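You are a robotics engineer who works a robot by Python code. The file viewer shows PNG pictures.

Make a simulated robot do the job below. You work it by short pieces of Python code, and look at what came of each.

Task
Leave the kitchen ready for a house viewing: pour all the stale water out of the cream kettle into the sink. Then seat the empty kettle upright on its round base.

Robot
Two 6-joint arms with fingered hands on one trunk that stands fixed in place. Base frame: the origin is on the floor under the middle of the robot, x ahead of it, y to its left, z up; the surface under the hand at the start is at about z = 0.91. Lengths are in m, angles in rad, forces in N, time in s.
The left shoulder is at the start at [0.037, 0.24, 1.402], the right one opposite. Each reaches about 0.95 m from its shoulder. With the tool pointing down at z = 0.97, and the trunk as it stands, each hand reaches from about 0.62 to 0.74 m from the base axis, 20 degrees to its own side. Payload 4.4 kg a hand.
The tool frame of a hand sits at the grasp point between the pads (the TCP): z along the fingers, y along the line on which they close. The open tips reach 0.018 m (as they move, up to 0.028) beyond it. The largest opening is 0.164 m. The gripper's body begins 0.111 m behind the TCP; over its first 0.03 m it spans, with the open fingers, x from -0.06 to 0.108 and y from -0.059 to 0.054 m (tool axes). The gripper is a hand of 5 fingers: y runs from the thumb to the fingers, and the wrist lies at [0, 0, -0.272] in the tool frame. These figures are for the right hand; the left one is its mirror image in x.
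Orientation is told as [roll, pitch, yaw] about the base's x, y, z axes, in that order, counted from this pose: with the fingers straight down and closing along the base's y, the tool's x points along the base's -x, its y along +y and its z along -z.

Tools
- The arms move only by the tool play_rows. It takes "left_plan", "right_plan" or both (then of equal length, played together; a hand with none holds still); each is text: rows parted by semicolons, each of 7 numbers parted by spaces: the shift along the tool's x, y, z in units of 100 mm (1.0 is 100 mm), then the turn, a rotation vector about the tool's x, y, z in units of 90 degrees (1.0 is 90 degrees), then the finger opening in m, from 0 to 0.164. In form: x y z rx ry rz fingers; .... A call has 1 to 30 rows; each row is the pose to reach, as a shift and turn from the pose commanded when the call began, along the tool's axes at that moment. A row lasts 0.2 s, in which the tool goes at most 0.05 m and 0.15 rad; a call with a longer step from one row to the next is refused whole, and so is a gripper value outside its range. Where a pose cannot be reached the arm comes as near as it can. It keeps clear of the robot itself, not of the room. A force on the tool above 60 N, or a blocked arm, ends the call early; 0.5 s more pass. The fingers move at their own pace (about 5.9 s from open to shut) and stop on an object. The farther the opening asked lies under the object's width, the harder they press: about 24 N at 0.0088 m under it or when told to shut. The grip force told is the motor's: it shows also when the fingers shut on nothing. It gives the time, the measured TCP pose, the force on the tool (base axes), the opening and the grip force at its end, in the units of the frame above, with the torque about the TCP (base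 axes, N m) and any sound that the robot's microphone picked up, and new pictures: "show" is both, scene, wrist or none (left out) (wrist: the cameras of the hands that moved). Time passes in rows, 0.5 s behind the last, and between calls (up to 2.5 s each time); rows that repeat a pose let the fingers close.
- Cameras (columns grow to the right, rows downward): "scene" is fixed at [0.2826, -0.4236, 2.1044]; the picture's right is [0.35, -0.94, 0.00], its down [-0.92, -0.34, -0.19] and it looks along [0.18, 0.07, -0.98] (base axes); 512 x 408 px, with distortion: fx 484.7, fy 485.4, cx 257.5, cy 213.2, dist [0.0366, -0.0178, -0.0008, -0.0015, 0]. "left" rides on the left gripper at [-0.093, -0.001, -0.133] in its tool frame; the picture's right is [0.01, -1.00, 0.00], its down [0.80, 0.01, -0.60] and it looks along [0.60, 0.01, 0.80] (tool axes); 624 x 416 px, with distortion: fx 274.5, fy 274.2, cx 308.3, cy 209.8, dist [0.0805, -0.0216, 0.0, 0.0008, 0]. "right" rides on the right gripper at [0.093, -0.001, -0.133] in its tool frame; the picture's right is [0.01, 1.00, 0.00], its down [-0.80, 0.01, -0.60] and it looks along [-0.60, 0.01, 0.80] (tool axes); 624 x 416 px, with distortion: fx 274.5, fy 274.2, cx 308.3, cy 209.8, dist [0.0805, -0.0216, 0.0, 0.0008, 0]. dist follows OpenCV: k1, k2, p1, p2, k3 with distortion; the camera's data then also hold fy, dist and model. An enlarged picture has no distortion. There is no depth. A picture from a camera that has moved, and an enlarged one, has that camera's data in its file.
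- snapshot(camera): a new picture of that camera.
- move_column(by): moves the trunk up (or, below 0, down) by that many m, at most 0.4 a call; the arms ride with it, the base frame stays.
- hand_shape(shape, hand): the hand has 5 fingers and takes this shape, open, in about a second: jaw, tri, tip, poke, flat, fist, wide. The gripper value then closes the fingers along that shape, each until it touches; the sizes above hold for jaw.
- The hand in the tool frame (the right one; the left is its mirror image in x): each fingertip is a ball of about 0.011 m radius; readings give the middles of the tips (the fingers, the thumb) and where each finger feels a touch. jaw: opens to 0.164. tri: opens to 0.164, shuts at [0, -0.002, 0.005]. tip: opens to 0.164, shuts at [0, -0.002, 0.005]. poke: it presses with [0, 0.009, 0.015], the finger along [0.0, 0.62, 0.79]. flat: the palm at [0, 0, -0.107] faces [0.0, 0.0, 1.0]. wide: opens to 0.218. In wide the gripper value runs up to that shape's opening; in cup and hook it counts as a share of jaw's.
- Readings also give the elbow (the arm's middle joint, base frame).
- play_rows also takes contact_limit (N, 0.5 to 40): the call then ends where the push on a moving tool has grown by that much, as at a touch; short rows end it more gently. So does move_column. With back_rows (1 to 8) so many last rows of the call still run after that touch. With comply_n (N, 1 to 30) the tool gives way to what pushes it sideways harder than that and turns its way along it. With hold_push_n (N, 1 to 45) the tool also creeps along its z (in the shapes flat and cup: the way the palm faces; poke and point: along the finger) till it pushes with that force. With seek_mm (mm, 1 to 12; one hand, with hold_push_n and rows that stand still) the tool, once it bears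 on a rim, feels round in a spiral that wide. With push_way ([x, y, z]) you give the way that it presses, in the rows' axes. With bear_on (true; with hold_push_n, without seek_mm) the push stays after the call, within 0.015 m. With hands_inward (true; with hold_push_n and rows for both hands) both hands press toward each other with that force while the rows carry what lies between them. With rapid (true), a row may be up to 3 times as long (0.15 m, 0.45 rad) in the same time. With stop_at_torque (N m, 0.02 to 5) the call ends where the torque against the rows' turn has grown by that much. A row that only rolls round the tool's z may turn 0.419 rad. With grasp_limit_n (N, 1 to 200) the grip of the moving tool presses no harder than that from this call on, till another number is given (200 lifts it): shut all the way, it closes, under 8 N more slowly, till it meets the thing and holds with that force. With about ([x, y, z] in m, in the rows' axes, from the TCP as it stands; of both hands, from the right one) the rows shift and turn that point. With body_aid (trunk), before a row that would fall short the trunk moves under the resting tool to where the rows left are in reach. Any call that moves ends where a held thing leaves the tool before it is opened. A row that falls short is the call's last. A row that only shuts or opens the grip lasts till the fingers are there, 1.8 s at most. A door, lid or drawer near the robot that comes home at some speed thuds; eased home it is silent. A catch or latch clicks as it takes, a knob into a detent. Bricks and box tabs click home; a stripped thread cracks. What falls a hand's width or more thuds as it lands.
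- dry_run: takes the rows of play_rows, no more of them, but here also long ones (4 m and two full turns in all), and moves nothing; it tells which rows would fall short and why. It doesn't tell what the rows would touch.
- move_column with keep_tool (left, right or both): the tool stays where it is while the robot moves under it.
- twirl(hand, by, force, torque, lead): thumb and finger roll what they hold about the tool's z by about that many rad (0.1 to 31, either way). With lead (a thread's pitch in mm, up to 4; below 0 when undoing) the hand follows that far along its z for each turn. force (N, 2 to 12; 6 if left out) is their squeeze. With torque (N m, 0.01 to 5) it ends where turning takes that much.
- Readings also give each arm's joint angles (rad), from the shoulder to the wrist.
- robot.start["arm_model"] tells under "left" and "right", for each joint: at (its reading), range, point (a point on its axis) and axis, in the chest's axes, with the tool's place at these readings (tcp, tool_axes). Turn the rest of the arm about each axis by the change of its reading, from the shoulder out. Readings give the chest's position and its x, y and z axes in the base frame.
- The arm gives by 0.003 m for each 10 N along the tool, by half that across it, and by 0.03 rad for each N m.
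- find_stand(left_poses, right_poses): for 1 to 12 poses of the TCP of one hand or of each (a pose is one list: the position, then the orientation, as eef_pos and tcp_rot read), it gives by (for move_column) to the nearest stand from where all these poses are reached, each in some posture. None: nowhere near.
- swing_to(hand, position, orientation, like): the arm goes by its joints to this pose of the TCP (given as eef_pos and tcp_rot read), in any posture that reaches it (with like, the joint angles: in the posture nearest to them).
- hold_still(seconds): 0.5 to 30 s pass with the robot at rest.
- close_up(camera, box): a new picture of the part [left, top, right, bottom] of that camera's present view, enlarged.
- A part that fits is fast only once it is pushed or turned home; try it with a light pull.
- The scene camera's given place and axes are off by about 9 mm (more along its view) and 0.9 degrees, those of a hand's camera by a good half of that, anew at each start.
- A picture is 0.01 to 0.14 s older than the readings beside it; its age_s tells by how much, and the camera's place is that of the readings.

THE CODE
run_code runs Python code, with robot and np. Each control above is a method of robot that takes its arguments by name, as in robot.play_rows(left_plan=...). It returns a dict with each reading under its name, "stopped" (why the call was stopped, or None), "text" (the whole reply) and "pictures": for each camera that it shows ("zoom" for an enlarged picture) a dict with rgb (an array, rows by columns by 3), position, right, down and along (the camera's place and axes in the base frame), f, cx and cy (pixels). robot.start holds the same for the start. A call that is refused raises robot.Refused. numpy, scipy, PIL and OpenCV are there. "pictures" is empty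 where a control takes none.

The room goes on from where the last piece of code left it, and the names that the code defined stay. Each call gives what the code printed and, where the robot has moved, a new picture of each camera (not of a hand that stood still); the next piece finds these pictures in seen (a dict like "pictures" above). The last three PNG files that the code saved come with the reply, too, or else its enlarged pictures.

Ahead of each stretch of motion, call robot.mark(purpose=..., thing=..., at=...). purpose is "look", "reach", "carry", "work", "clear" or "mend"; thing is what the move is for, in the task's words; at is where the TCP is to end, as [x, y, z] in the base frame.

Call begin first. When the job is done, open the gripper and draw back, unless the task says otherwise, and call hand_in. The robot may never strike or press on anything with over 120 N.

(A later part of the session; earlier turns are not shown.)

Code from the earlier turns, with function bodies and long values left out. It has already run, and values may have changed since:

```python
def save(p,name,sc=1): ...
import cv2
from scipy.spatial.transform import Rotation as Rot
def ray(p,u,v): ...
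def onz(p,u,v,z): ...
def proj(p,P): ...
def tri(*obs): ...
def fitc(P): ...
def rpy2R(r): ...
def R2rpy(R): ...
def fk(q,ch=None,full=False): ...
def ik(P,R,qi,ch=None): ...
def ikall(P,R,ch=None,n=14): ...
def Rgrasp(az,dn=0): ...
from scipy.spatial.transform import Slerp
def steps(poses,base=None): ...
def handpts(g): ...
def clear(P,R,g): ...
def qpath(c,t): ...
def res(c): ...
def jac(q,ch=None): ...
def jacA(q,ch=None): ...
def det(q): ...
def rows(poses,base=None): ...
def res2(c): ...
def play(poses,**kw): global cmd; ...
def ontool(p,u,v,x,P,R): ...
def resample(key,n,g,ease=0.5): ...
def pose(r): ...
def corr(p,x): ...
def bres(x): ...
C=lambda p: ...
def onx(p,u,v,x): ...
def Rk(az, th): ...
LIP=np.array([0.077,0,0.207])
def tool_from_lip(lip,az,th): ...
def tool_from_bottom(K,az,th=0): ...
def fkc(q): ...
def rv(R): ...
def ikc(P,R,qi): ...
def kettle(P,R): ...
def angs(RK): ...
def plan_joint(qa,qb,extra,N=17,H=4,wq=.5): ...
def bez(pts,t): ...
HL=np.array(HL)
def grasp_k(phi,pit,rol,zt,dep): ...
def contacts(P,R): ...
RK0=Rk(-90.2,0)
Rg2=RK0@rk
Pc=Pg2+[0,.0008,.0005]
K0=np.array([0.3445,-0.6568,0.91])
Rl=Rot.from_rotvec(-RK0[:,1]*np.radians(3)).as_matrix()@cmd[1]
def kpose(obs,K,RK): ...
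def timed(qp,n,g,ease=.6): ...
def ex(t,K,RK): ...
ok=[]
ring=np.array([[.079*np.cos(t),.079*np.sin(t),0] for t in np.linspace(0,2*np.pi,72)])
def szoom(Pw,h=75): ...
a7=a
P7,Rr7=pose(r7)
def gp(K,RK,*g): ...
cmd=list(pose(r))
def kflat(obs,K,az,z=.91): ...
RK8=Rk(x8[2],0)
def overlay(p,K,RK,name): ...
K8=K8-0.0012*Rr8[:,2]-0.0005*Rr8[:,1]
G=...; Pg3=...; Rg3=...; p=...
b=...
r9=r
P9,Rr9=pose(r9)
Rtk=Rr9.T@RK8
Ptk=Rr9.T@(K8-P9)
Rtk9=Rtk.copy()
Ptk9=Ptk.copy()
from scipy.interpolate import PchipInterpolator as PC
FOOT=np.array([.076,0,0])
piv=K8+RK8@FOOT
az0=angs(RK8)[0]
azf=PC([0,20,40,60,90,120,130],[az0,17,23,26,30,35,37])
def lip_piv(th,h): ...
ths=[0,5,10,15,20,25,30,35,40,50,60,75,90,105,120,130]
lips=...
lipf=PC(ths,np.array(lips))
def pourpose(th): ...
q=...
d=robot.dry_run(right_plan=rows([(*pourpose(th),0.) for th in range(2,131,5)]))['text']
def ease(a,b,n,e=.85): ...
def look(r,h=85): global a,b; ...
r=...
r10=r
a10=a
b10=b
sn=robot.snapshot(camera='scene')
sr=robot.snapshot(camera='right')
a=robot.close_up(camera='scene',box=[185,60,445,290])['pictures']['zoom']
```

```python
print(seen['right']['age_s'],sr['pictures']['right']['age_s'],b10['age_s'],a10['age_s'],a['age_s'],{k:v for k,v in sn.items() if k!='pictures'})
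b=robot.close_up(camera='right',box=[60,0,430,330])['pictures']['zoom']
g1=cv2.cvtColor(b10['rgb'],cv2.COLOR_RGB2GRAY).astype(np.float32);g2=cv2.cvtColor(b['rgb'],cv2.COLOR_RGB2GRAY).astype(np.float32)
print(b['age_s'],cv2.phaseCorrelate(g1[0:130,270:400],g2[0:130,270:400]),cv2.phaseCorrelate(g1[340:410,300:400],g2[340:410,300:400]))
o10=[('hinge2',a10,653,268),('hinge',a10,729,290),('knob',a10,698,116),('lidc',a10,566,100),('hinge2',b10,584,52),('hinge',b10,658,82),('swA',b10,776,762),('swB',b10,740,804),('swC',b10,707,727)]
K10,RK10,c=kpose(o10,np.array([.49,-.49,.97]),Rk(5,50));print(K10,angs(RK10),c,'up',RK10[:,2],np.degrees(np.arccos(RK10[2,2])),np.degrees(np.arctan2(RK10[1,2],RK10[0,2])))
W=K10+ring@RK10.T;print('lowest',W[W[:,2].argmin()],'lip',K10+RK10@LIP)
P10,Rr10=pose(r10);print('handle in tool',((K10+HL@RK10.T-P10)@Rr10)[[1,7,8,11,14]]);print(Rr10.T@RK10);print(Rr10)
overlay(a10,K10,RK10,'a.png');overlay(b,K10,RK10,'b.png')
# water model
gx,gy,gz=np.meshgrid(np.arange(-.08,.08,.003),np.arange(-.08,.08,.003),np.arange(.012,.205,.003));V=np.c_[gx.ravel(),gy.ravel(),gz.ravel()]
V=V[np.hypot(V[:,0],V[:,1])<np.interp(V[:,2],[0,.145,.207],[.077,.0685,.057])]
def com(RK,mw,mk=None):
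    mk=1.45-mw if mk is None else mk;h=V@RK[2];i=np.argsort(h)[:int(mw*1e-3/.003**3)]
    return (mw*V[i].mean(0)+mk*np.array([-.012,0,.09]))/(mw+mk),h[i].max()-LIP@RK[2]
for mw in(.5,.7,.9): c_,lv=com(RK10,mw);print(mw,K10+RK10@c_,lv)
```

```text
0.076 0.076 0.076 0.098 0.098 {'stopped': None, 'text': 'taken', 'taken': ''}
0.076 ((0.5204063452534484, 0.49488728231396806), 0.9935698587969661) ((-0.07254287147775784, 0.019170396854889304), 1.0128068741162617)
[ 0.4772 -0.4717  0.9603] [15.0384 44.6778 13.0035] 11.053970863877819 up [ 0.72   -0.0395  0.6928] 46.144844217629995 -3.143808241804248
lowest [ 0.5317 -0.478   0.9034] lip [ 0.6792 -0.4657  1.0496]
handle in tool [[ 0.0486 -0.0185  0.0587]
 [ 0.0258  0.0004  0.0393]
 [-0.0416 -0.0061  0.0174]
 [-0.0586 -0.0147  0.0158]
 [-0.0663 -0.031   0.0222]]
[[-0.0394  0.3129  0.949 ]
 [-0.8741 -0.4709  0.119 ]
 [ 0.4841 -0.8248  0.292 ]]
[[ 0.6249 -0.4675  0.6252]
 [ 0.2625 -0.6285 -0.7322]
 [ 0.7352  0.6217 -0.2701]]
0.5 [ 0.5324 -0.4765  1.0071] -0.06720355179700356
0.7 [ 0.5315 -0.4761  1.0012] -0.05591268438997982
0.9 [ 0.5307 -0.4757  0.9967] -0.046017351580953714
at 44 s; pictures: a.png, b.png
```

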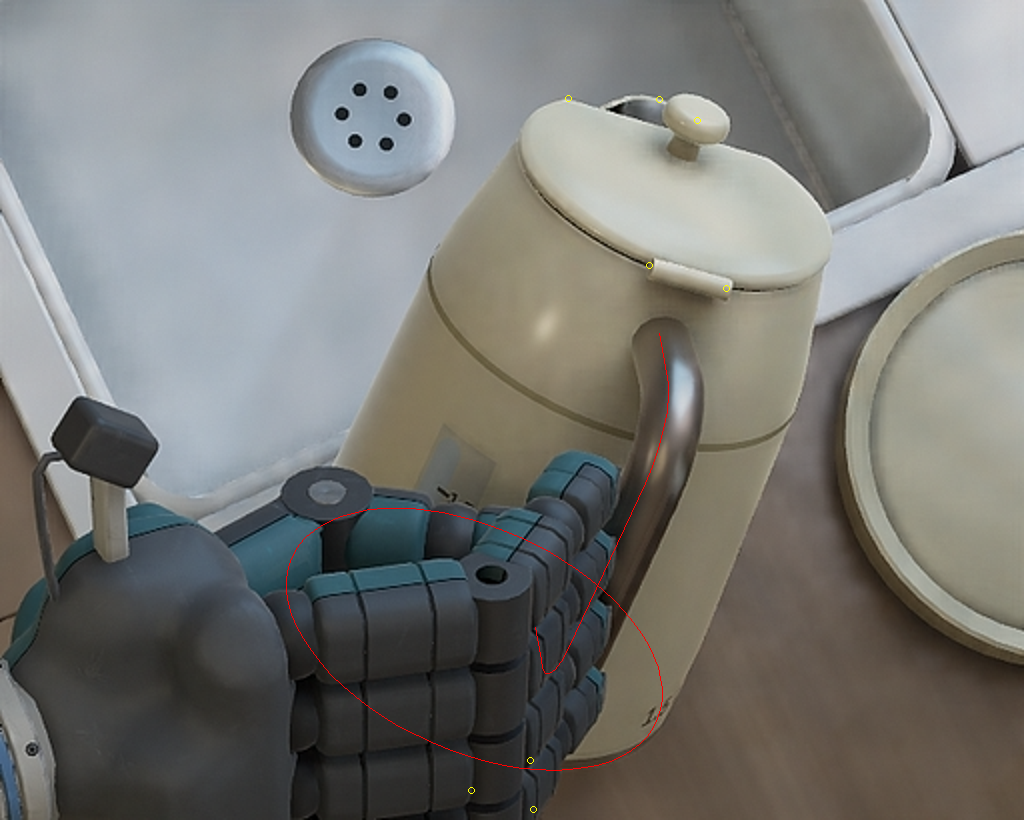

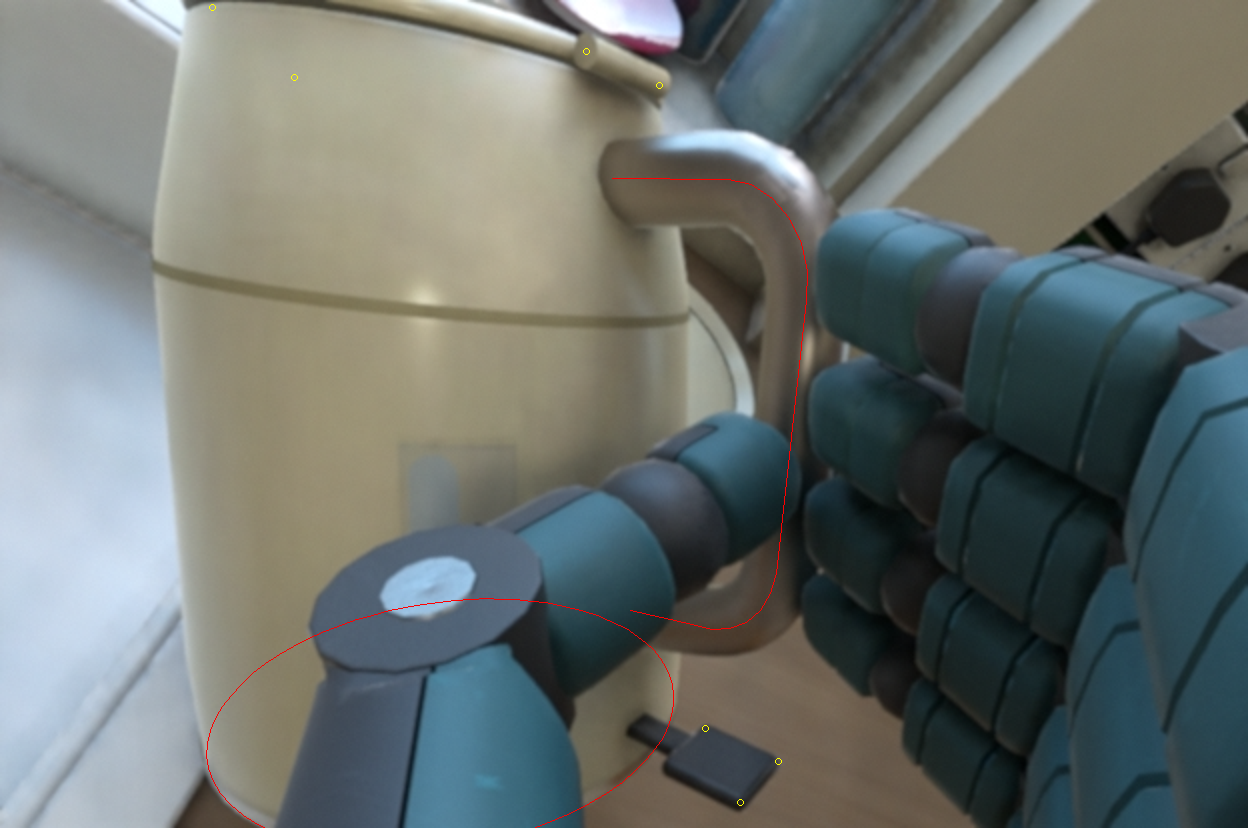

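```python
r=robot.hold_still(seconds=1.0);print('\n'.join(l for l in r['text'].split('\n') if not l.startswith('left')))
a=szoom(K10+RK10@[-.02,0,.12],85);overlay(a,K10,RK10,'a.png')
b=robot.close_up(camera='right',box=[60,0,430,330])['pictures']['zoom'];overlay(b,K10,RK10,'b.png')
```

```text
time_s: 44.9
right_eef_pos: [0.4688, -0.4769, 1.1475]
right_tcp_rot: [1.159, 0.824, -2.742]
right_ft_force: [-0.9, 0.7, 0.6]
right_mean force: [-0.96, 0.26, 0.23]
right_wrist_torque: [-0.07, 0.15, 0.06]
right_finger_gap: 0.0043
right_grip_force: 11.8
right_shape: jaw
right_fingertips: [[0.0425, 0.0118, 0.0064], [0.0135, 0.0128, 0.0056], [-0.0134, 0.012, 0.0051], [-0.0433, 0.0128, 0.0054], [-0.0004, -0.0116, 0.0015]]
right_touch: [-, -, -, [-0.0418, 0.0033, 0.0094], [-0.0087, -0.0126, 0.0176]]
right_joint angles: [-0.086, 0.194, 0.0, 2.337, 2.395, 1.328, -1.517]
right_elbow: [0.0184, -0.3101, 1.0465]
trunk travel left (down, up): [-0.646, 0.096]
chest position: [0.0094, -0.0002, 1.3927]
chest axes: [[1.0, 0.0, -0.0074], [0.0, 1.0, 0.0004], [0.0074, -0.0004, 1.0]]
stops so far: 1, the hardest at 64 N
at 45 s; pictures: scene, right, a.png, b.png
```

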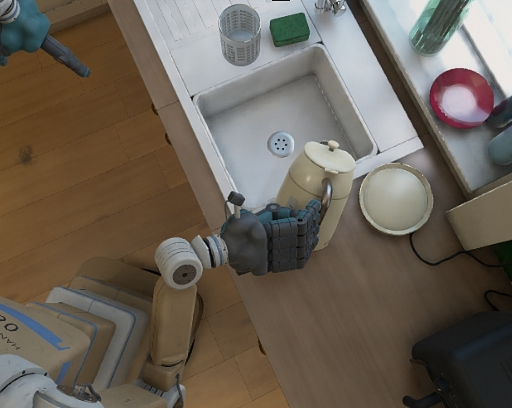

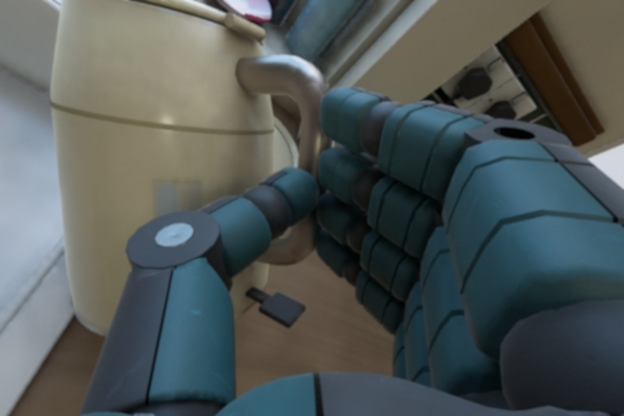

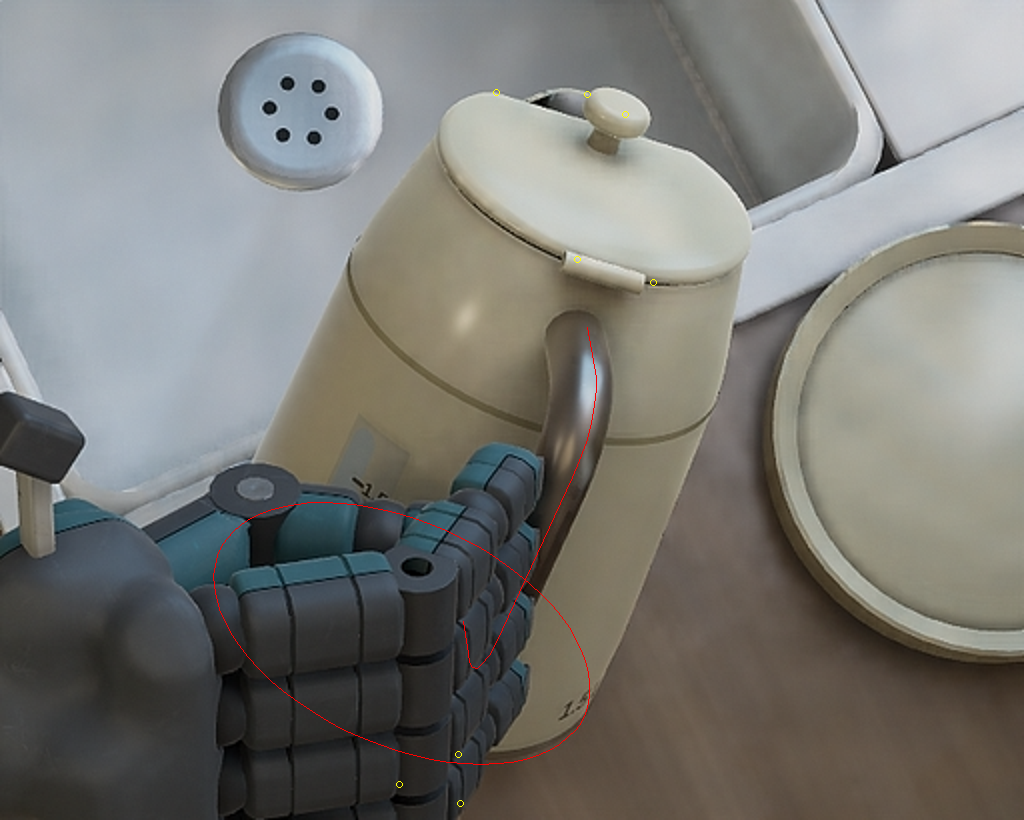

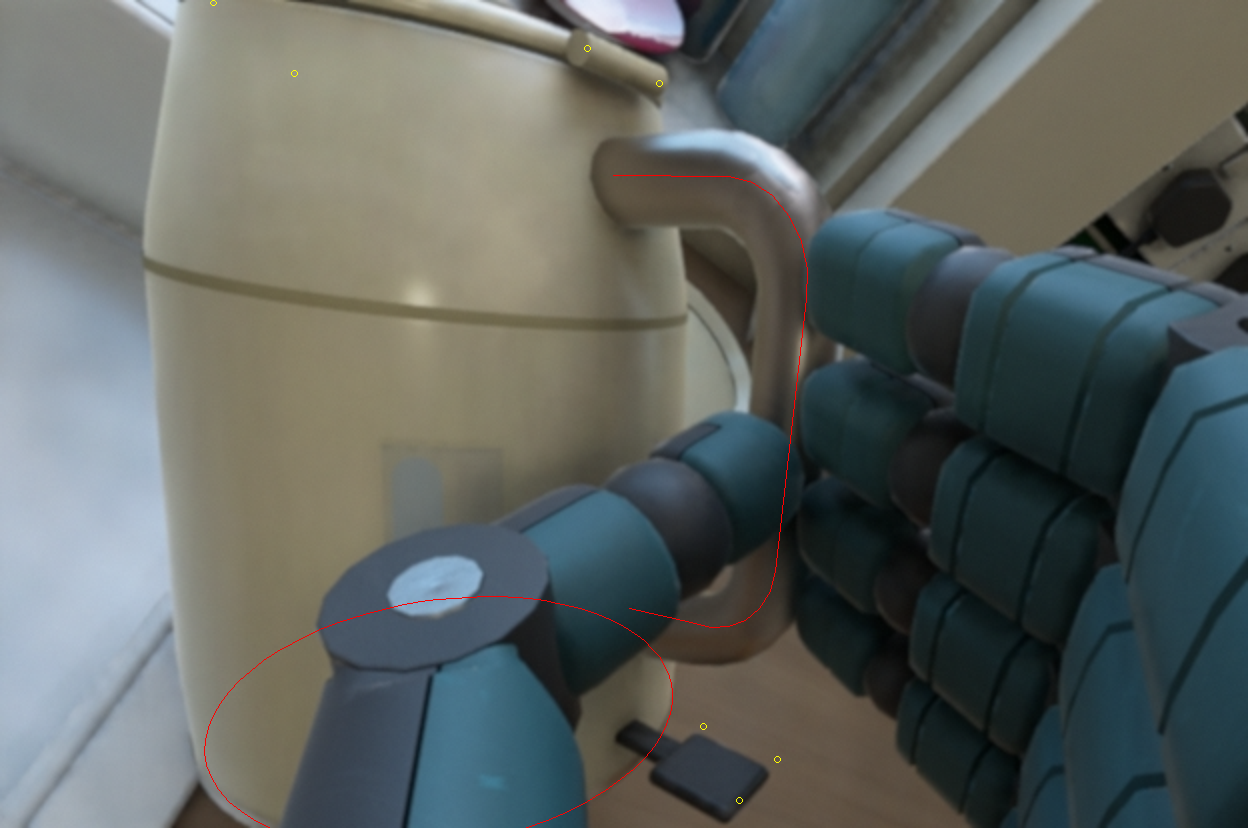

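```python
r11=r;a11=a;b11=b;P11,Rr11=pose(r)
o11=[('hinge2',a,566,262),('hinge',a,642,283),('knob',a,618,110),('lidc',a,488,92),('hinge2',b,577,49),('hinge',b,655,81),('swA',b,766,772),('swB',b,727,815),('swC',b,695,736)]
K11,RK11,c=kpose(o11,K10,RK10);up=RK11[:,2];print(K11,angs(RK11),c,np.degrees(np.arccos(up[2])),np.degrees(np.arctan2(up[1],up[0])))
W=K11+(ring*.076/.079)@RK11.T;pv=W[W[:,2].argmin()].copy();print(pv);pv[2]=.91
print('handle in tool',((K11+HL@RK11.T-P11)@Rr11)[[1,7,8,11,14]]);print([K11+RK11@com(RK11,m)[0] for m in(.5,.9)])
print('cmd-meas',cmd[0]-P11)
cmd=[P11,Rr11]
ax=np.cross(up,[0,0,1]);ang=np.arcsin(np.linalg.norm(ax));ax/=np.linalg.norm(ax)
down=[]
prof=np.cumsum([1.2,2.2,2.8,3,3,3,3,3,3,3,3,3,3,2.7,2.4,2,1.7,1.4,1.1,.7]);prof*=(np.degrees(ang)+2)/prof[-1]
for th in prof:
    t=th/prof[-1];D=Rot.from_euler('z',6*t,degrees=True).as_matrix()@Rot.from_rotvec(ax*np.radians(th)).as_matrix()
    down.append((pv+D@(P11-pv),D@Rr11,0.006))
print(steps(down).max(0),down[-1],pv+D@(K11-pv),angs(D@RK11))
box=np.array([[x,y,z] for x in(-.062,) for y in(-.05,0,.055) for z in(-.14,-.1,-.05)])
Wb=down[-1][0]+box@down[-1][1].T;print(np.c_[Wb,Wb[:,0]-Wb[:,1]])
print(robot.dry_run(right_plan=rows(down))['text'])
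```

```text
[ 0.4773 -0.4685  0.9599] [13.6779 44.2165 11.9757] 4.463111448705845 45.48374984437088 -3.2398085331121917
[ 0.5306 -0.469   0.9058]
handle in tool [[ 0.05   -0.0185  0.0552]
 [ 0.0271 -0.0002  0.0355]
 [-0.0404 -0.0076  0.0141]
 [-0.0574 -0.0163  0.0128]
 [-0.0649 -0.0325  0.0196]]
[array([ 0.5317, -0.4733,  1.0074]), array([ 0.53  , -0.4725,  0.997 ])]
cmd-meas [ 0.0012 -0.0013  0.0012]
[0.0127 0.052 ] (array([ 0.3149, -0.4908,  1.0253]), array([[-0.1431, -0.7153,  0.684 ],
       [ 0.2927, -0.6908, -0.6612],
       [ 0.9455,  0.1056,  0.3082]]), 0.006) [ 0.458  -0.4751  0.9045] [14.8054 -1.956  -0.4173]
[[ 0.2638 -0.3818  0.9183  0.6457]
 [ 0.2912 -0.4083  0.9306  0.6995]
 [ 0.3254 -0.4413  0.946   0.7667]
 [ 0.2281 -0.4164  0.9236  0.6444]
 [ 0.2554 -0.4428  0.9359  0.6982]
 [ 0.2896 -0.4759  0.9513  0.7655]
 [ 0.1887 -0.4544  0.9294  0.6431]
 [ 0.2161 -0.4808  0.9417  0.6969]
 [ 0.2503 -0.5139  0.9571  0.7642]]
every row is in reach
right fingertips at the last pose, as now bent (base frame): [[0.305, -0.492, 1.068], [0.309, -0.5, 1.04], [0.313, -0.509, 1.014], [0.317, -0.518, 0.987], [0.326, -0.485, 1.023]]
at 45 s; pictures: scene
```

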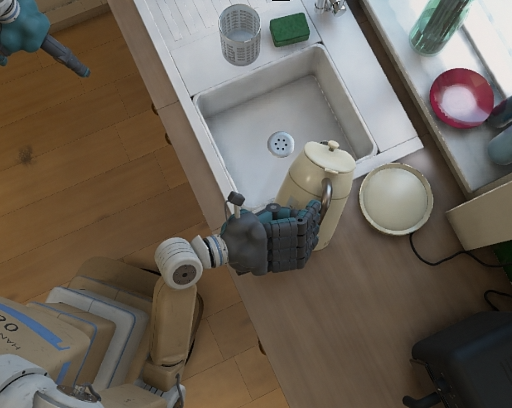

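```python
down=[(P,R,0.008) for P,R,g in down]
robot.mark(purpose='mend',thing='cream kettle',at=[float(x) for x in down[-1][0]])
r=play(down)
a=szoom([.45,-.47,1.03],85);save(a,'a.png',2)
b=robot.close_up(camera='right',box=[60,0,430,330])['pictures']['zoom'];save(b,'b.png',2)
```

```text
time_s: 50.1
right_eef_pos: [0.3166, -0.4906, 1.0241]
right_tcp_rot: [2.817, 1.234, -1.113]
right_ft_force: [0.5, -0.3, -0.1]
right_wrist_torque: [0.01, 0.02, -0.04]
right_finger_gap: 0.0071
right_grip_force: 0.0
right_shape: jaw
right_fingertips: [[0.0429, 0.0156, 0.0067], [0.0138, 0.0154, 0.0075], [-0.0136, 0.015, 0.0066], [-0.0424, 0.0149, 0.0071], [0.0, -0.0177, 0.0033]]
right_joint angles: [-0.602, 0.082, 0.0, 1.777, 0.878, 0.906, 0.728]
right_elbow: [-0.1613, -0.2588, 1.0848]
right joints allow a turn about the tool's z of: [2.269, -3.665]
trunk travel left (down, up): [-0.646, 0.096]
chest position: [0.0068, -0.0004, 1.3933]
chest axes: [[1.0, 0.0, -0.0062], [0.0, 1.0, 0.0004], [0.0062, -0.0004, 1.0]]
stops so far: 1, the hardest at 64 N
stopped None cmd [ 0.3149 -0.4908  1.0253] rot err [-0.0037 -0.0038 -0.0021]
at 50 s; pictures: scene, right, a.png, b.png
```

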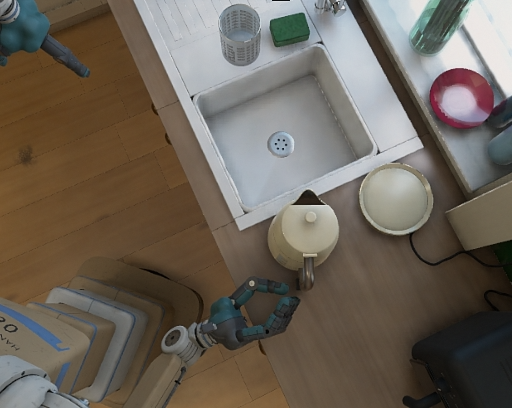

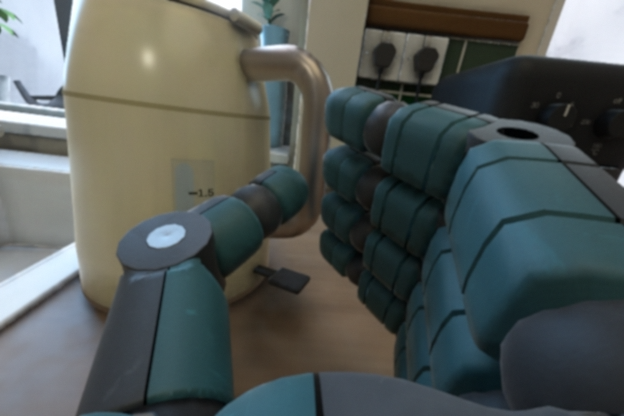

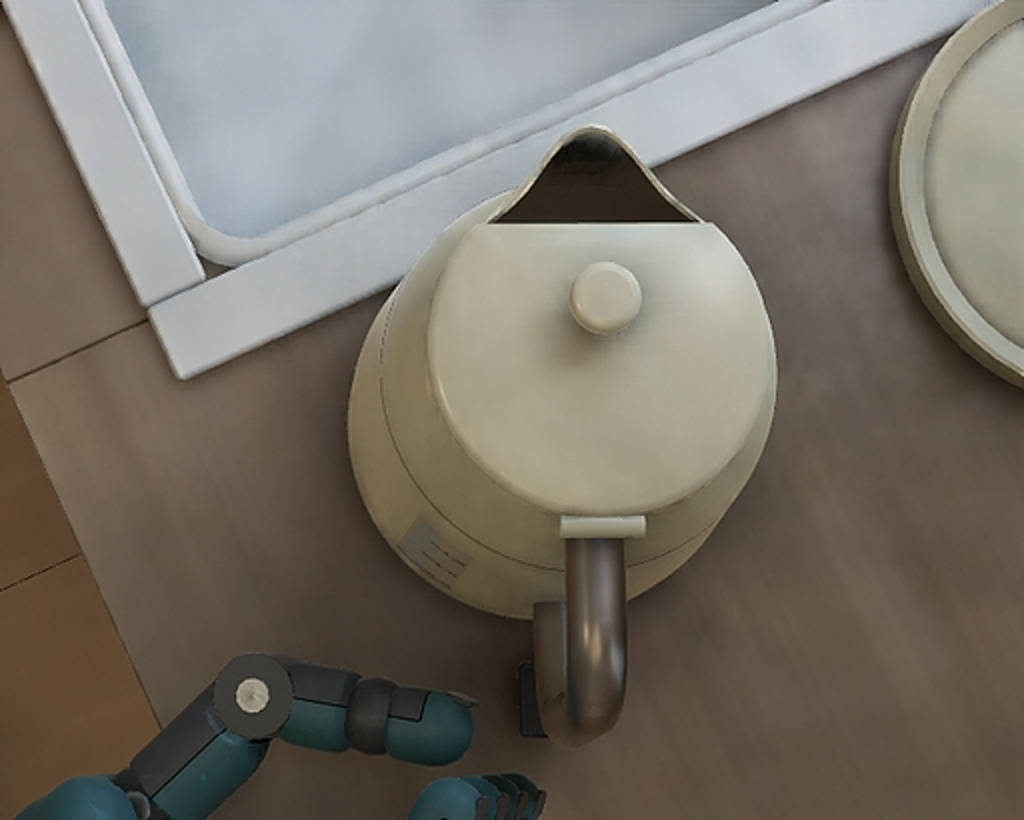

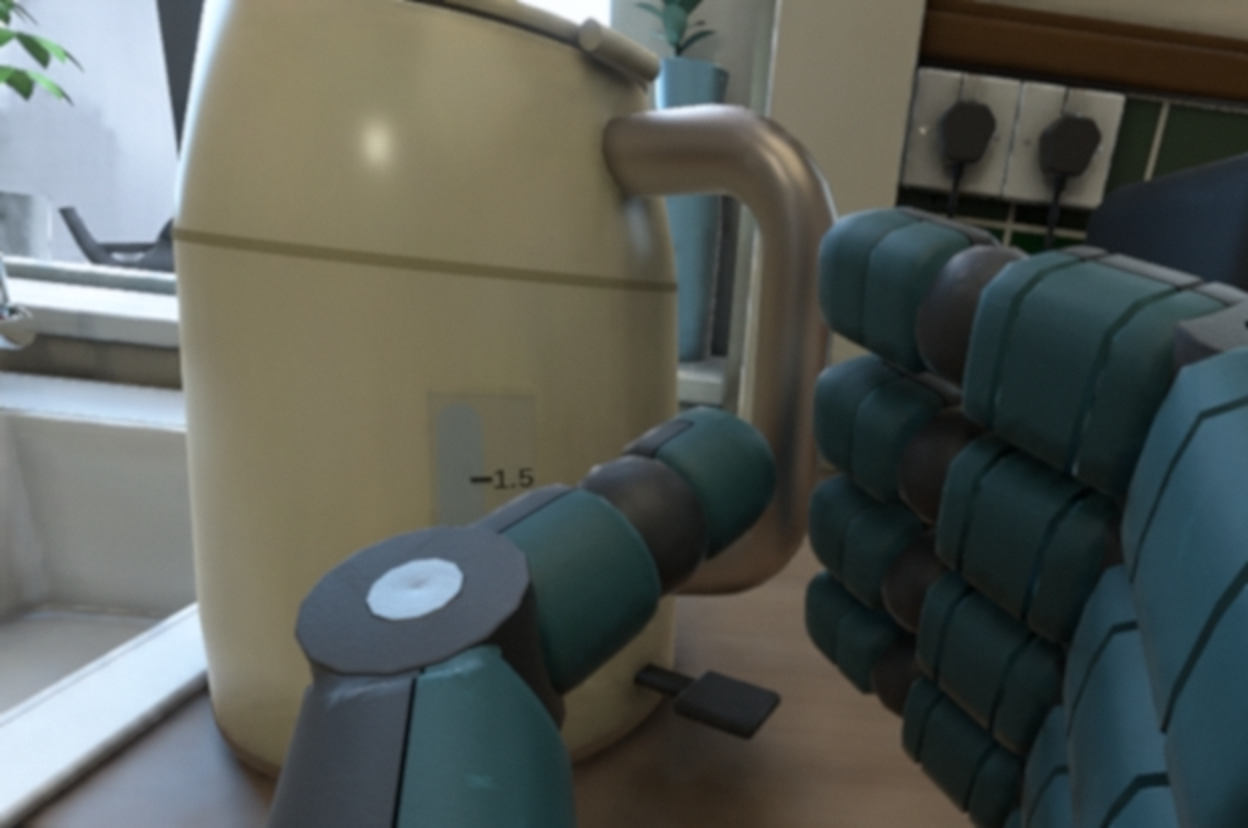

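```python
r12=r;a12=a;b12=b
o12=[('hinge2',a,562,526),('hinge',a,644,526),('knob',a,606,297),('lidc',a,481,224),('spout',a,593,125),('swB',a,522,735)]
x12,c=kflat(o12,[.465,-.485],20);print(x12,c);K12=np.r_[x12[:2],.91];RK12=Rk(x12[2],0)
for nm,uv,x in [('tip',(540,535),.043),('dip',(565,615),.043),('pip',(636,745),.057),('tdip',(395,578),0),('tpip',(295,667),.015)]:
    print(nm,ontool(C(a7),uv[0]/2,uv[1]/2,x,P7,Rr7))
src='''
import numpy as np,cv2
rc=.025
HL=np.array([[-.058,0,.1845]]+[[-.1215+rc-rc*np.sin(t),0,.1866-rc+rc*np.cos(t)] for t in np.linspace(0,np.pi/2,4)]+[[-.1228+rc-rc*np.cos(t),0,.0655+rc-rc*np.sin(t)] for t in np.linspace(0,np.pi/2,4)]+[[-.075,0,.062]])
A=HL[:-1];D=HL[1:]-A;DD=(D*D).sum(1);GR=[slice(0,3),slice(3,6),slice(6,9)]
gx,gy,gz=np.meshgrid(np.arange(-.08,.08,.004),np.arange(-.078,.08,.004),np.arange(.012,.205,.004));V=np.c_[gx.ravel(),gy.ravel(),gz.ravel()]
V=V[np.hypot(V[:,0],V[:,1])<np.interp(V[:,2],[0,.145,.207],[.077,.0685,.057])]
def link(m,t,L1,L2,sg):
    d=t-m;n=np.linalg.norm(d);a=(L1*L1-L2*L2+n*n)/(2*n);h=np.sqrt(max(L1*L1-a*a,0));e=d/n
    return m+a*e+sg*h*np.array([e[1],-e[0]])
ND=18;NP=10
def hand(s):
    P=[];R=[];G=[]
    for k,x in enumerate((.043,.0143,-.0143,-.043,0)):
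        if k<4: m=np.array([.039,-.11]);t=np.array([s,.006]);p=link(m,t,.062,.068,1);r0,r1,r2=.011,.0125,.014
        else: m=np.array([-.037,-.111]);t=np.array([-max(s+.002,.012),.002]);p=link(m,t,.063,.0667,-1);r0,r1,r2=.0135,.015,.016
        yz=np.vstack([np.linspace(t,p,ND),np.linspace(p,m,NP)]);P.append(np.c_[np.full(ND+NP,x),yz]);R.append(np.r_[np.linspace(r0,r1,ND),np.linspace(r1,r2,NP)])
    return np.array(P),np.array(R)
def skew(r): return np.array([[0,-r[2],r[1]],[r[2],0,-r[0]],[-r[1],r[0],0]])
ang=np.linspace(0,2*np.pi,36,endpoint=False);RING=np.c_[.075*np.cos(ang),.075*np.sin(ang),0*ang]
NR=np.array([.7071,.7071,0]);E0=np.array([.487,-.328,.915])
def sim(traj,T,K,RK,mw=.8,mk=.65,mu=.8,creep=.00026,s0=.03,dt=.01,every=.5,Fg=24,floor=True,rim=True,back=False,smin=.006,thr=0):
    K=np.array(K,float);RK=RK.copy();v=np.zeros(6);s=s0;kc=1e4;out=[];sl=None;nxt=0;c=np.zeros(3)
    P,R=traj(0)
    for it in range(int(T/dt)+1):
        t=it*dt;P1,R1=traj(t+dt);vh=(P1-P)/dt;wh=cv2.Rodrigues(R1@R.T)[0][:,0]/dt
        if it%10==0:
            n=int(mw*1e-3/.004**3);cw=np.zeros(3)
            if n>0:
                h=V@RK[2];i=np.argpartition(h,n)[:n];cw=V[i].mean(0);ov=h[i].max()-np.array([.064,0,.207])@RK[2]
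                if ov>0: mw=max(mw-min(.25,60*ov**1.5+.01)*10*dt,0)
            cn=(mw*cw+mk*np.array([-.014,0,.09]))/(mw+mk);v[:3]+=np.cross(v[3:],RK@(cn-c));c=cn;m=mw+mk
        Cw=K+RK@c
        if sl is None or abs(s-sl)>2e-5: HP,HR=hand(s);sl=s
        Q=(P-K+HP@R.T)@RK
        con=[]
        W=Q[:,:,None,:]-A;u=np.clip((W*D).sum(-1)/DD,0,1);E=W-u[...,None]*D;d=np.sqrt((E*E).sum(-1));pen=HR[:,:,None]+.011-d
        rr=np.hypot(Q[...,0],Q[...,1]);pb=HR+np.interp(Q[...,2],[0,.145,.215],[.079,.0715,.058])-rr;pb[(Q[...,2]>.22)|(Q[...,2]<-.005)]=-1
        for k in range(5):
            ns=[]
            if pen[k].max()>0:
              for g in GR:
                pp=pen[k,:,g];i,j=np.unravel_index(pp.argmax(),pp.shape)
                if pp[i,j]>0:
                    nn=-E[k,i,g][j]/d[k,i,g][j]
                    if all(nn@o<.97 for o in ns): ns.append(nn);con.append((K+RK@(Q[k,i]+nn*HR[k,i]),RK@nn,pp[i,j],k,'tvl'[g.start//3]))
            i=pb[k].argmax()
            if pb[k,i]>0:
                nn=-np.array([Q[k,i,0]/rr[k,i],Q[k,i,1]/rr[k,i],.05 if Q[k,i,2]<.145 else .19]);nn/=np.linalg.norm(nn)
                con.append((K+RK@(Q[k,i]+nn*HR[k,i]),RK@nn,pb[k,i],k,'B'))
        Ht=(K+HL@RK.T-P)@R;i=Ht[:,2].argmin()
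        if Ht[i,2]<-.096 and abs(Ht[i,0])<.07: con.append((P+R@Ht[i],R[:,2],-.096-Ht[i,2],5,'P'))
        if floor:
            Wr=K+RING@RK.T;ok=(Wr[:,2]<.91)&(Wr[:,2]>.89)&((Wr-E0)@NR<0);ii=np.where(ok)[0]
            for i in ii[::max(len(ii)//5,1)]: con.append((Wr[i],np.array([0,0,1.]),.91-Wr[i,2],6,'F'))
        if rim:
            Ep=E0+np.outer(np.arange(-.05,.36,.004),[.7071,-.7071,0]);q=(Ep-K)@RK;r_=np.hypot(q[:,0],q[:,1]);p_=np.interp(q[:,2],[0,.145,.215],[.079,.0715,.058])-r_;p_[(q[:,2]<.002)|(q[:,2]>.21)]=-1;i=p_.argmax()
            if 0<p_[i]<.006: con.append((Ep[i],-RK@np.array([q[i,0]/r_[i],q[i,1]/r_[i],0]),p_[i],6,'R'))
        M=np.diag([m,m,m,.006,.006,.006]);cs=[]
        for x,nn,pe,k,lab in con:
            J=np.c_[np.eye(3),-skew(x-Cw)];vo=vh+np.cross(wh,x-P) if k<6 else np.zeros(3)
            cs.append((J,vo,nn,pe,k,np.eye(3)-np.outer(nn,nn)))
        vn=v
        for rep in range(3):
            Am=M*(1+dt*1.0);b=M@v+dt*np.array([0,0,-9.81*m,0,0,0]);Ds=[]
            for J,vo,nn,pe,k,Tt in cs:
                vt=np.linalg.norm(Tt@(J@vn-vo));ct=min(1/creep,(mu if k<6 else .5)*kc*pe/(vt+1e-6))
                Dm=ct*Tt+(kc*dt+60)*np.outer(nn,nn);Ds.append(Dm);JD=J.T@Dm
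                Am=Am+dt*JD@J;b=b+dt*(JD@vo+J.T@nn*kc*pe)
            vn=np.linalg.solve(Am,b)
        v=vn;Ff=Ft=0;Fh=np.zeros(3)
        for (J,vo,nn,pe,k,Tt),Dm in zip(cs,Ds):
            f=nn*kc*pe-Dm@(J@v-vo);fy=f@R[:,1]
            if k<4: Ff-=fy
            elif k==4: Ft+=fy
            if k<6: Fh-=f
        F=(Ff+Ft)/2
        s=max(s-np.clip((Fg-F)*.0005,-.03 if back else 0,.014)*dt,smin)
        dR=cv2.Rodrigues(v[3:]*dt)[0];RK=dR@RK;K=Cw+v[:3]*dt-RK@c;P,R=P1,R1
        if t>=nxt-1e-6:
            out.append(dict(t=t,K=K.copy(),RK=RK.copy(),P=P,R=R,s=s,F=F,mw=mw,Fh=Fh,con=' '.join(sorted(set('1234TPE'[k]+l for _,_,_,k,l in con)))));nxt+=every
        if K[2]<.7: out.append(dict(out[-1],t=t,con='DROPPED'));break
    return out
'''
open('ksim.py','w').write(src)
import importlib,sys,time,os;sys.path.insert(0,'.');import ksim;importlib.reload(ksim)
def show(out):
    for o in out:
        rel=o['R'].T@o['RK'];bar=o['R'].T@(o['K']+o['RK']@[-.122,0,.126]-o['P'])
        print('%4.1f tilt %5.1f side %5.1f | phi %5.1f u_z %5.1f u_y %5.1f bar'%(o['t'],np.degrees(np.arccos(o['RK'][2,2])),np.degrees(np.arcsin(o['RK'][2,1])),np.degrees(np.arctan2(rel[1,0],rel[2,0])),np.degrees(np.arcsin(rel[2,2])),np.degrees(np.arcsin(rel[1,2]))),(bar*1000).round(0),'s %.1f F %.0f mw %.2f'%(o['s']*1000,o['F'],o['mw']),o['con'])
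def mk_traj(ts,poses):
    Pk=np.array([p[0] for p in poses]);sl=Slerp(ts,Rot.from_matrix([p[1] for p in poses]))
    tt=np.arange(0,ts[-1]+1e-6,.01);Rs=sl(np.minimum(tt,ts[-1])).as_matrix();Ps=np.c_[[np.interp(tt,ts,Pk[:,i]) for i in range(3)]].T
    def f(t):
        i=min(int(round(t/.01)),len(tt)-1);return Ps[i],Rs[i]
    return f
t0=time.time()
tr1=mk_traj([0,2.5,3.9,4.6]+list(4.6+.2*np.arange(1,17)),[(Pc,Rg2),(Pc,Rg2),(Pc+[0,.003,.035],Rl),(Pc+[0,.003,.035],Rl)]+ok[0][:16])
show(ksim.sim(tr1,7.8,K0,RK0));print(time.time()-t0,os.cpu_count())
Rtk,Ptk=Rtk9,Ptk9
tr2=mk_traj([0,1.3]+list(1.3+.2*np.arange(1,21)),[(P9,Rr9)]*2+[pourpose(th) for th in ease(0,40,20)])
show(ksim.sim(tr2,6,K8+Rr9[:,2]*.002*[1,1,0],RK8))
```

```text
[ 0.4682 -0.4846 20.2743] 0.7435776358444477
tip [0.043  0.0099 0.0065]
dip [ 0.043   0.0227 -0.0157]
pip [ 0.057   0.0494 -0.049 ]
tdip [ 0.     -0.0243 -0.0167]
tpip [ 0.015  -0.0518 -0.0503]
 0.0 tilt   0.0 side   0.0 | phi  45.8 u_z -11.0 u_y   3.0 bar [ 4. -0.  2.] s 29.9 F 0 mw 0.80 
 0.5 tilt   0.1 side  -0.0 | phi  45.8 u_z -11.1 u_y   3.0 bar [ 4. -0.  2.] s 23.9 F 0 mw 0.80 EF
 1.0 tilt   0.2 side  -0.1 | phi  45.6 u_z -11.0 u_y   2.9 bar [ 5. -0.  1.] s 21.0 F 22 mw 0.80 1t 1v 2v 4l EF Tv
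 1.5 tilt   0.2 side  -0.1 | phi  45.4 u_z -11.0 u_y   2.8 bar [ 5. -0.  1.] s 20.8 F 24 mw 0.80 1t 1v 2v 4l EF Tv
 2.0 tilt   0.2 side  -0.1 | phi  45.3 u_z -11.0 u_y   2.9 bar [ 4. -0.  1.] s 20.8 F 24 mw 0.80 1t 1v 2v 4l EF Tv
 2.5 tilt   0.1 side  -0.1 | phi  45.2 u_z -11.0 u_y   3.0 bar [ 4. -0.  1.] s 20.8 F 25 mw 0.80 1t 1v 2v 4l EF Tv
 3.0 tilt   1.0 side  -0.7 | phi  43.8 u_z  -9.2 u_y   3.9 bar [ 4. -0. -0.] s 20.8 F 26 mw 0.80 1t 1v 2v 4l Tv
 3.5 tilt   1.0 side  -0.9 | phi  39.6 u_z  -8.6 u_y   4.1 bar [ 4. -0. -1.] s 20.8 F 24 mw 0.80 1t 1v 4l Tv
 4.0 tilt   1.8 side  -1.5 | phi  36.2 u_z  -7.3 u_y   4.5 bar [ 4. -0. -3.] s 20.7 F 23 mw 0.80 1t 1v 4l Tv
 4.5 tilt   3.3 side  -2.3 | phi  32.4 u_z  -5.6 u_y   4.5 bar [ 4. -0. -5.] s 20.5 F 21 mw 0.80 1t 1v 4l Tv
 5.0 tilt  14.0 side  -3.7 | phi  18.5 u_z   5.4 u_y   6.2 bar [  7.  -3. -18.] s 17.3 F 2 mw 0.80 1t EF Tv
 5.5 tilt  16.6 side  -4.6 | phi  13.4 u_z   8.4 u_y   4.7 bar [  7.  -2. -21.] s 13.1 F 4 mw 0.80 1t 1v 4B 4l Tv
 6.0 tilt  17.7 side  -5.9 | phi   2.9 u_z   9.0 u_y   0.3 bar [  6.  -2. -24.] s 7.3 F 5 mw 0.80 1t 1v 4B 4l Tv
 6.5 tilt  18.2 side  -6.6 | phi   1.3 u_z   9.1 u_y  -1.0 bar [  6.  -3. -24.] s 6.0 F 4 mw 0.80 1t 1v 4B 4l Tv
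 7.0 tilt  18.7 side  -6.7 | phi  -0.7 u_z   9.3 u_y  -1.8 bar [  6.  -3. -25.] s 6.0 F 3 mw 0.80 1t 1v 4B 4l Tv
 7.5 tilt  22.0 side  -7.6 | phi  -7.1 u_z  10.8 u_y  -5.3 bar [  5.  -2. -24.] s 6.0 F 2 mw 0.80 1t 1v 4B 4l Tv
0.8557145595550537 2
 0.0 tilt   0.0 side   0.0 | phi -67.5 u_z  -1.9 u_y   1.9 bar [-4.  1.  7.] s 29.9 F 0 mw 0.80 
 0.5 tilt   0.1 side  -0.0 | phi -67.5 u_z  -2.0 u_y   2.0 bar [-3.  1.  7.] s 23.9 F 0 mw 0.80 EF
 1.0 tilt   0.1 side  -0.1 | phi -67.3 u_z  -2.0 u_y   1.8 bar [-3. -0.  7.] s 20.5 F 21 mw 0.80 1v 2v 3v 4v EF Tv
 1.5 tilt   0.5 side   0.0 | phi -67.2 u_z  -1.9 u_y   1.8 bar [-3. -1.  7.] s 20.3 F 23 mw 0.80 1v 2v 3v 4v EF Tv
 2.0 tilt   2.4 side   0.0 | phi -67.3 u_z  -1.9 u_y   1.8 bar [-3. -1.  7.] s 20.2 F 24 mw 0.80 1v 2v 3v 4v EF Tv
 2.5 tilt   7.3 side   0.0 | phi -67.3 u_z  -1.8 u_y   1.6 bar [-3. -1.  8.] s 20.1 F 24 mw 0.80 2v 3v 4v EF Tv
 3.0 tilt  15.2 side   0.3 | phi -67.1 u_z  -1.4 u_y   1.7 bar [-3. -1.  8.] s 20.0 F 24 mw 0.80 2v 3v 4v EF Tv
 3.5 tilt  24.3 side   0.6 | phi -67.0 u_z  -1.0 u_y   1.9 bar [-3. -1.  8.] s 20.0 F 23 mw 0.80 2v 3v 4v EF Tv
 4.0 tilt  32.9 side   0.6 | phi -66.9 u_z  -0.6 u_y   1.4 bar [-4. -1.  9.] s 19.8 F 24 mw 0.80 2v 3v 4v EF Tv
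 4.5 tilt  39.9 side   1.0 | phi -66.5 u_z   1.0 u_y   0.3 bar [-4. -1. 10.] s 19.8 F 24 mw 0.80 2v 3v 4v EF Tv
 5.0 tilt  43.7 side   2.6 | phi -65.8 u_z   4.3 u_y   0.2 bar [-5. -2. 11.] s 19.6 F 22 mw 0.80 3v 4v EF Tv
 5.5 tilt  44.7 side   4.2 | phi -63.9 u_z   8.1 u_y   1.8 bar [-5. -2. 14.] s 18.6 F 20 mw 0.80 3v 4v EF Tv
 6.0 tilt  45.1 side   5.3 | phi -62.4 u_z  10.8 u_y   3.3 bar [-5. -1. 15.] s 17.6 F 20 mw 0.80 3v 4v EF Tv
at 50 s; pictures: none, as the robot has not moved
```

```python
def gen_traj(G,thmax=120,tl=6,th0=0):
    pk,rk=grasp_k(*G);Kk=np.array([0,-1,.91]);P0=Kk+pk
    ts=[0,2.2,3.2];ps=[(P0,rk),(P0,rk),(P0+[0,0,.1],rk)]
    for i,th in enumerate(ease(0,thmax,12)): ts.append(ts[-1]+tl/12);ps.append((P0+[0,0,.1+.2*min((i+1)/4,1)],Rk(0,th)@rk))
    ts.append(ts[-1]+2);ps.append(ps[-1])
    for th in ease(thmax,th0,8): ts.append(ts[-1]+.45);ps.append((P0+[0,0,.3],Rk(0,th)@rk))
    ts.append(ts[-1]+4);ps.append(ps[-1])
    return mk_traj(ts,ps),ts[-1],Kk
tr,TT_,Kk=gen_traj((0,0,0,.124,-.022))
show(ksim.sim(tr,TT_,Kk,np.eye(3),creep=.00033,rim=False,every=1,s0=.026))
```

```text
0.0 tilt   0.0 side   0.0 | phi   0.0 u_z   0.0 u_y   0.0 bar [  1.   0. -22.] s 25.9 F 0 mw 0.80 
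 1.0 tilt   0.1 side  -0.1 | phi   0.0 u_z  -0.1 u_y  -0.1 bar [  1.  -0. -22.] s 13.9 F 1 mw 0.80 4l EF
 2.0 tilt   0.5 side  -0.2 | phi   0.4 u_z  -0.5 u_y  -0.2 bar [  1.  -2. -23.] s 6.0 F 14 mw 0.80 1t 1v 4l 4v EF Tv
 3.0 tilt  27.3 side  -1.6 | phi -30.8 u_z  22.2 u_y -15.1 bar [  6.  -1. -21.] s 6.0 F 15 mw 0.80 1v 2v 3v 4B 4l Tv
 4.0 tilt  41.4 side   6.2 | phi -43.5 u_z  29.5 u_y -21.5 bar [  7.  -1. -21.] s 6.0 F 16 mw 0.80 2v 3v 4B Tv
 5.0 tilt  55.6 side  17.0 | phi -42.8 u_z  29.4 u_y -20.3 bar [  6.  -1. -23.] s 6.0 F 9 mw 0.80 2v 3v 4B Tv
 6.0 tilt  72.6 side  18.0 | phi -23.6 u_z  18.9 u_y -10.5 bar [  1.  -2. -25.] s 6.0 F 6 mw 0.80 1t 4B Tv
 7.0 tilt  91.3 side   4.1 | phi  -3.9 u_z   3.3 u_y  -7.0 bar [ -3.  -2. -25.] s 6.0 F 11 mw 0.68 1t 4l 4v Tv
 8.0 tilt 112.1 side   5.3 | phi  -3.1 u_z   1.2 u_y  -6.4 bar [ -3.  -3. -25.] s 6.0 F 10 mw 0.43 1t 4l 4v Tv
 9.0 tilt 117.9 side   4.7 | phi  -2.2 u_z  -1.2 u_y  -5.9 bar [ -3.  -3. -26.] s 6.0 F 4 mw 0.18 1t 4l 4v Tv
10.0 tilt 117.9 side   5.0 | phi  -2.8 u_z  -2.0 u_y  -5.5 bar [ -4.  -3. -26.] s 6.0 F 4 mw 0.00 1t 4l 4v Tv
11.0 tilt 117.0 side   5.1 | phi  -3.0 u_z  -2.9 u_y  -5.2 bar [ -4.  -3. -27.] s 6.0 F 3 mw 0.00 1t 4l 4v Tv
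12.0 tilt 104.6 side   4.5 | phi  -3.4 u_z  -3.7 u_y  -4.8 bar [ -5.  -3. -27.] s 6.0 F 3 mw 0.00 1t 4l 4v Tv
13.0 tilt  55.9 side   1.6 | phi  -4.9 u_z  -3.6 u_y  -4.4 bar [ -5.  -3. -26.] s 6.0 F 3 mw 0.00 1t 4l 4v Tv
14.0 tilt  26.7 side  -4.4 | phi -13.9 u_z  12.9 u_y -11.3 bar [ -4.  -0. -25.] s 6.0 F 8 mw 0.00 1t 4B 4v Tv
15.0 tilt  17.8 side  -7.2 | phi -15.8 u_z  13.4 u_y -11.6 bar [ -4.   0. -25.] s 6.0 F 6 mw 0.00 1t 4B 4v Tv
16.0 tilt  18.4 side  -6.7 | phi -17.5 u_z  14.0 u_y -11.8 bar [ -4.   0. -25.] s 6.0 F 6 mw 0.00 1t 4B 4v Tv
17.0 tilt  20.5 side  -4.9 | phi -22.7 u_z  16.1 u_y -12.4 bar [ -4.   1. -26.] s 6.0 F 6 mw 0.00 1t 4B 4v Tv
18.0 tilt  28.6 side  -0.2 | phi -34.4 u_z  23.1 u_y -15.9 bar [ -4.   2. -26.] s 6.0 F 7 mw 0.00 2v 3v 4B 4v Tv
at 50 s; pictures: none, as the robot has not moved
```

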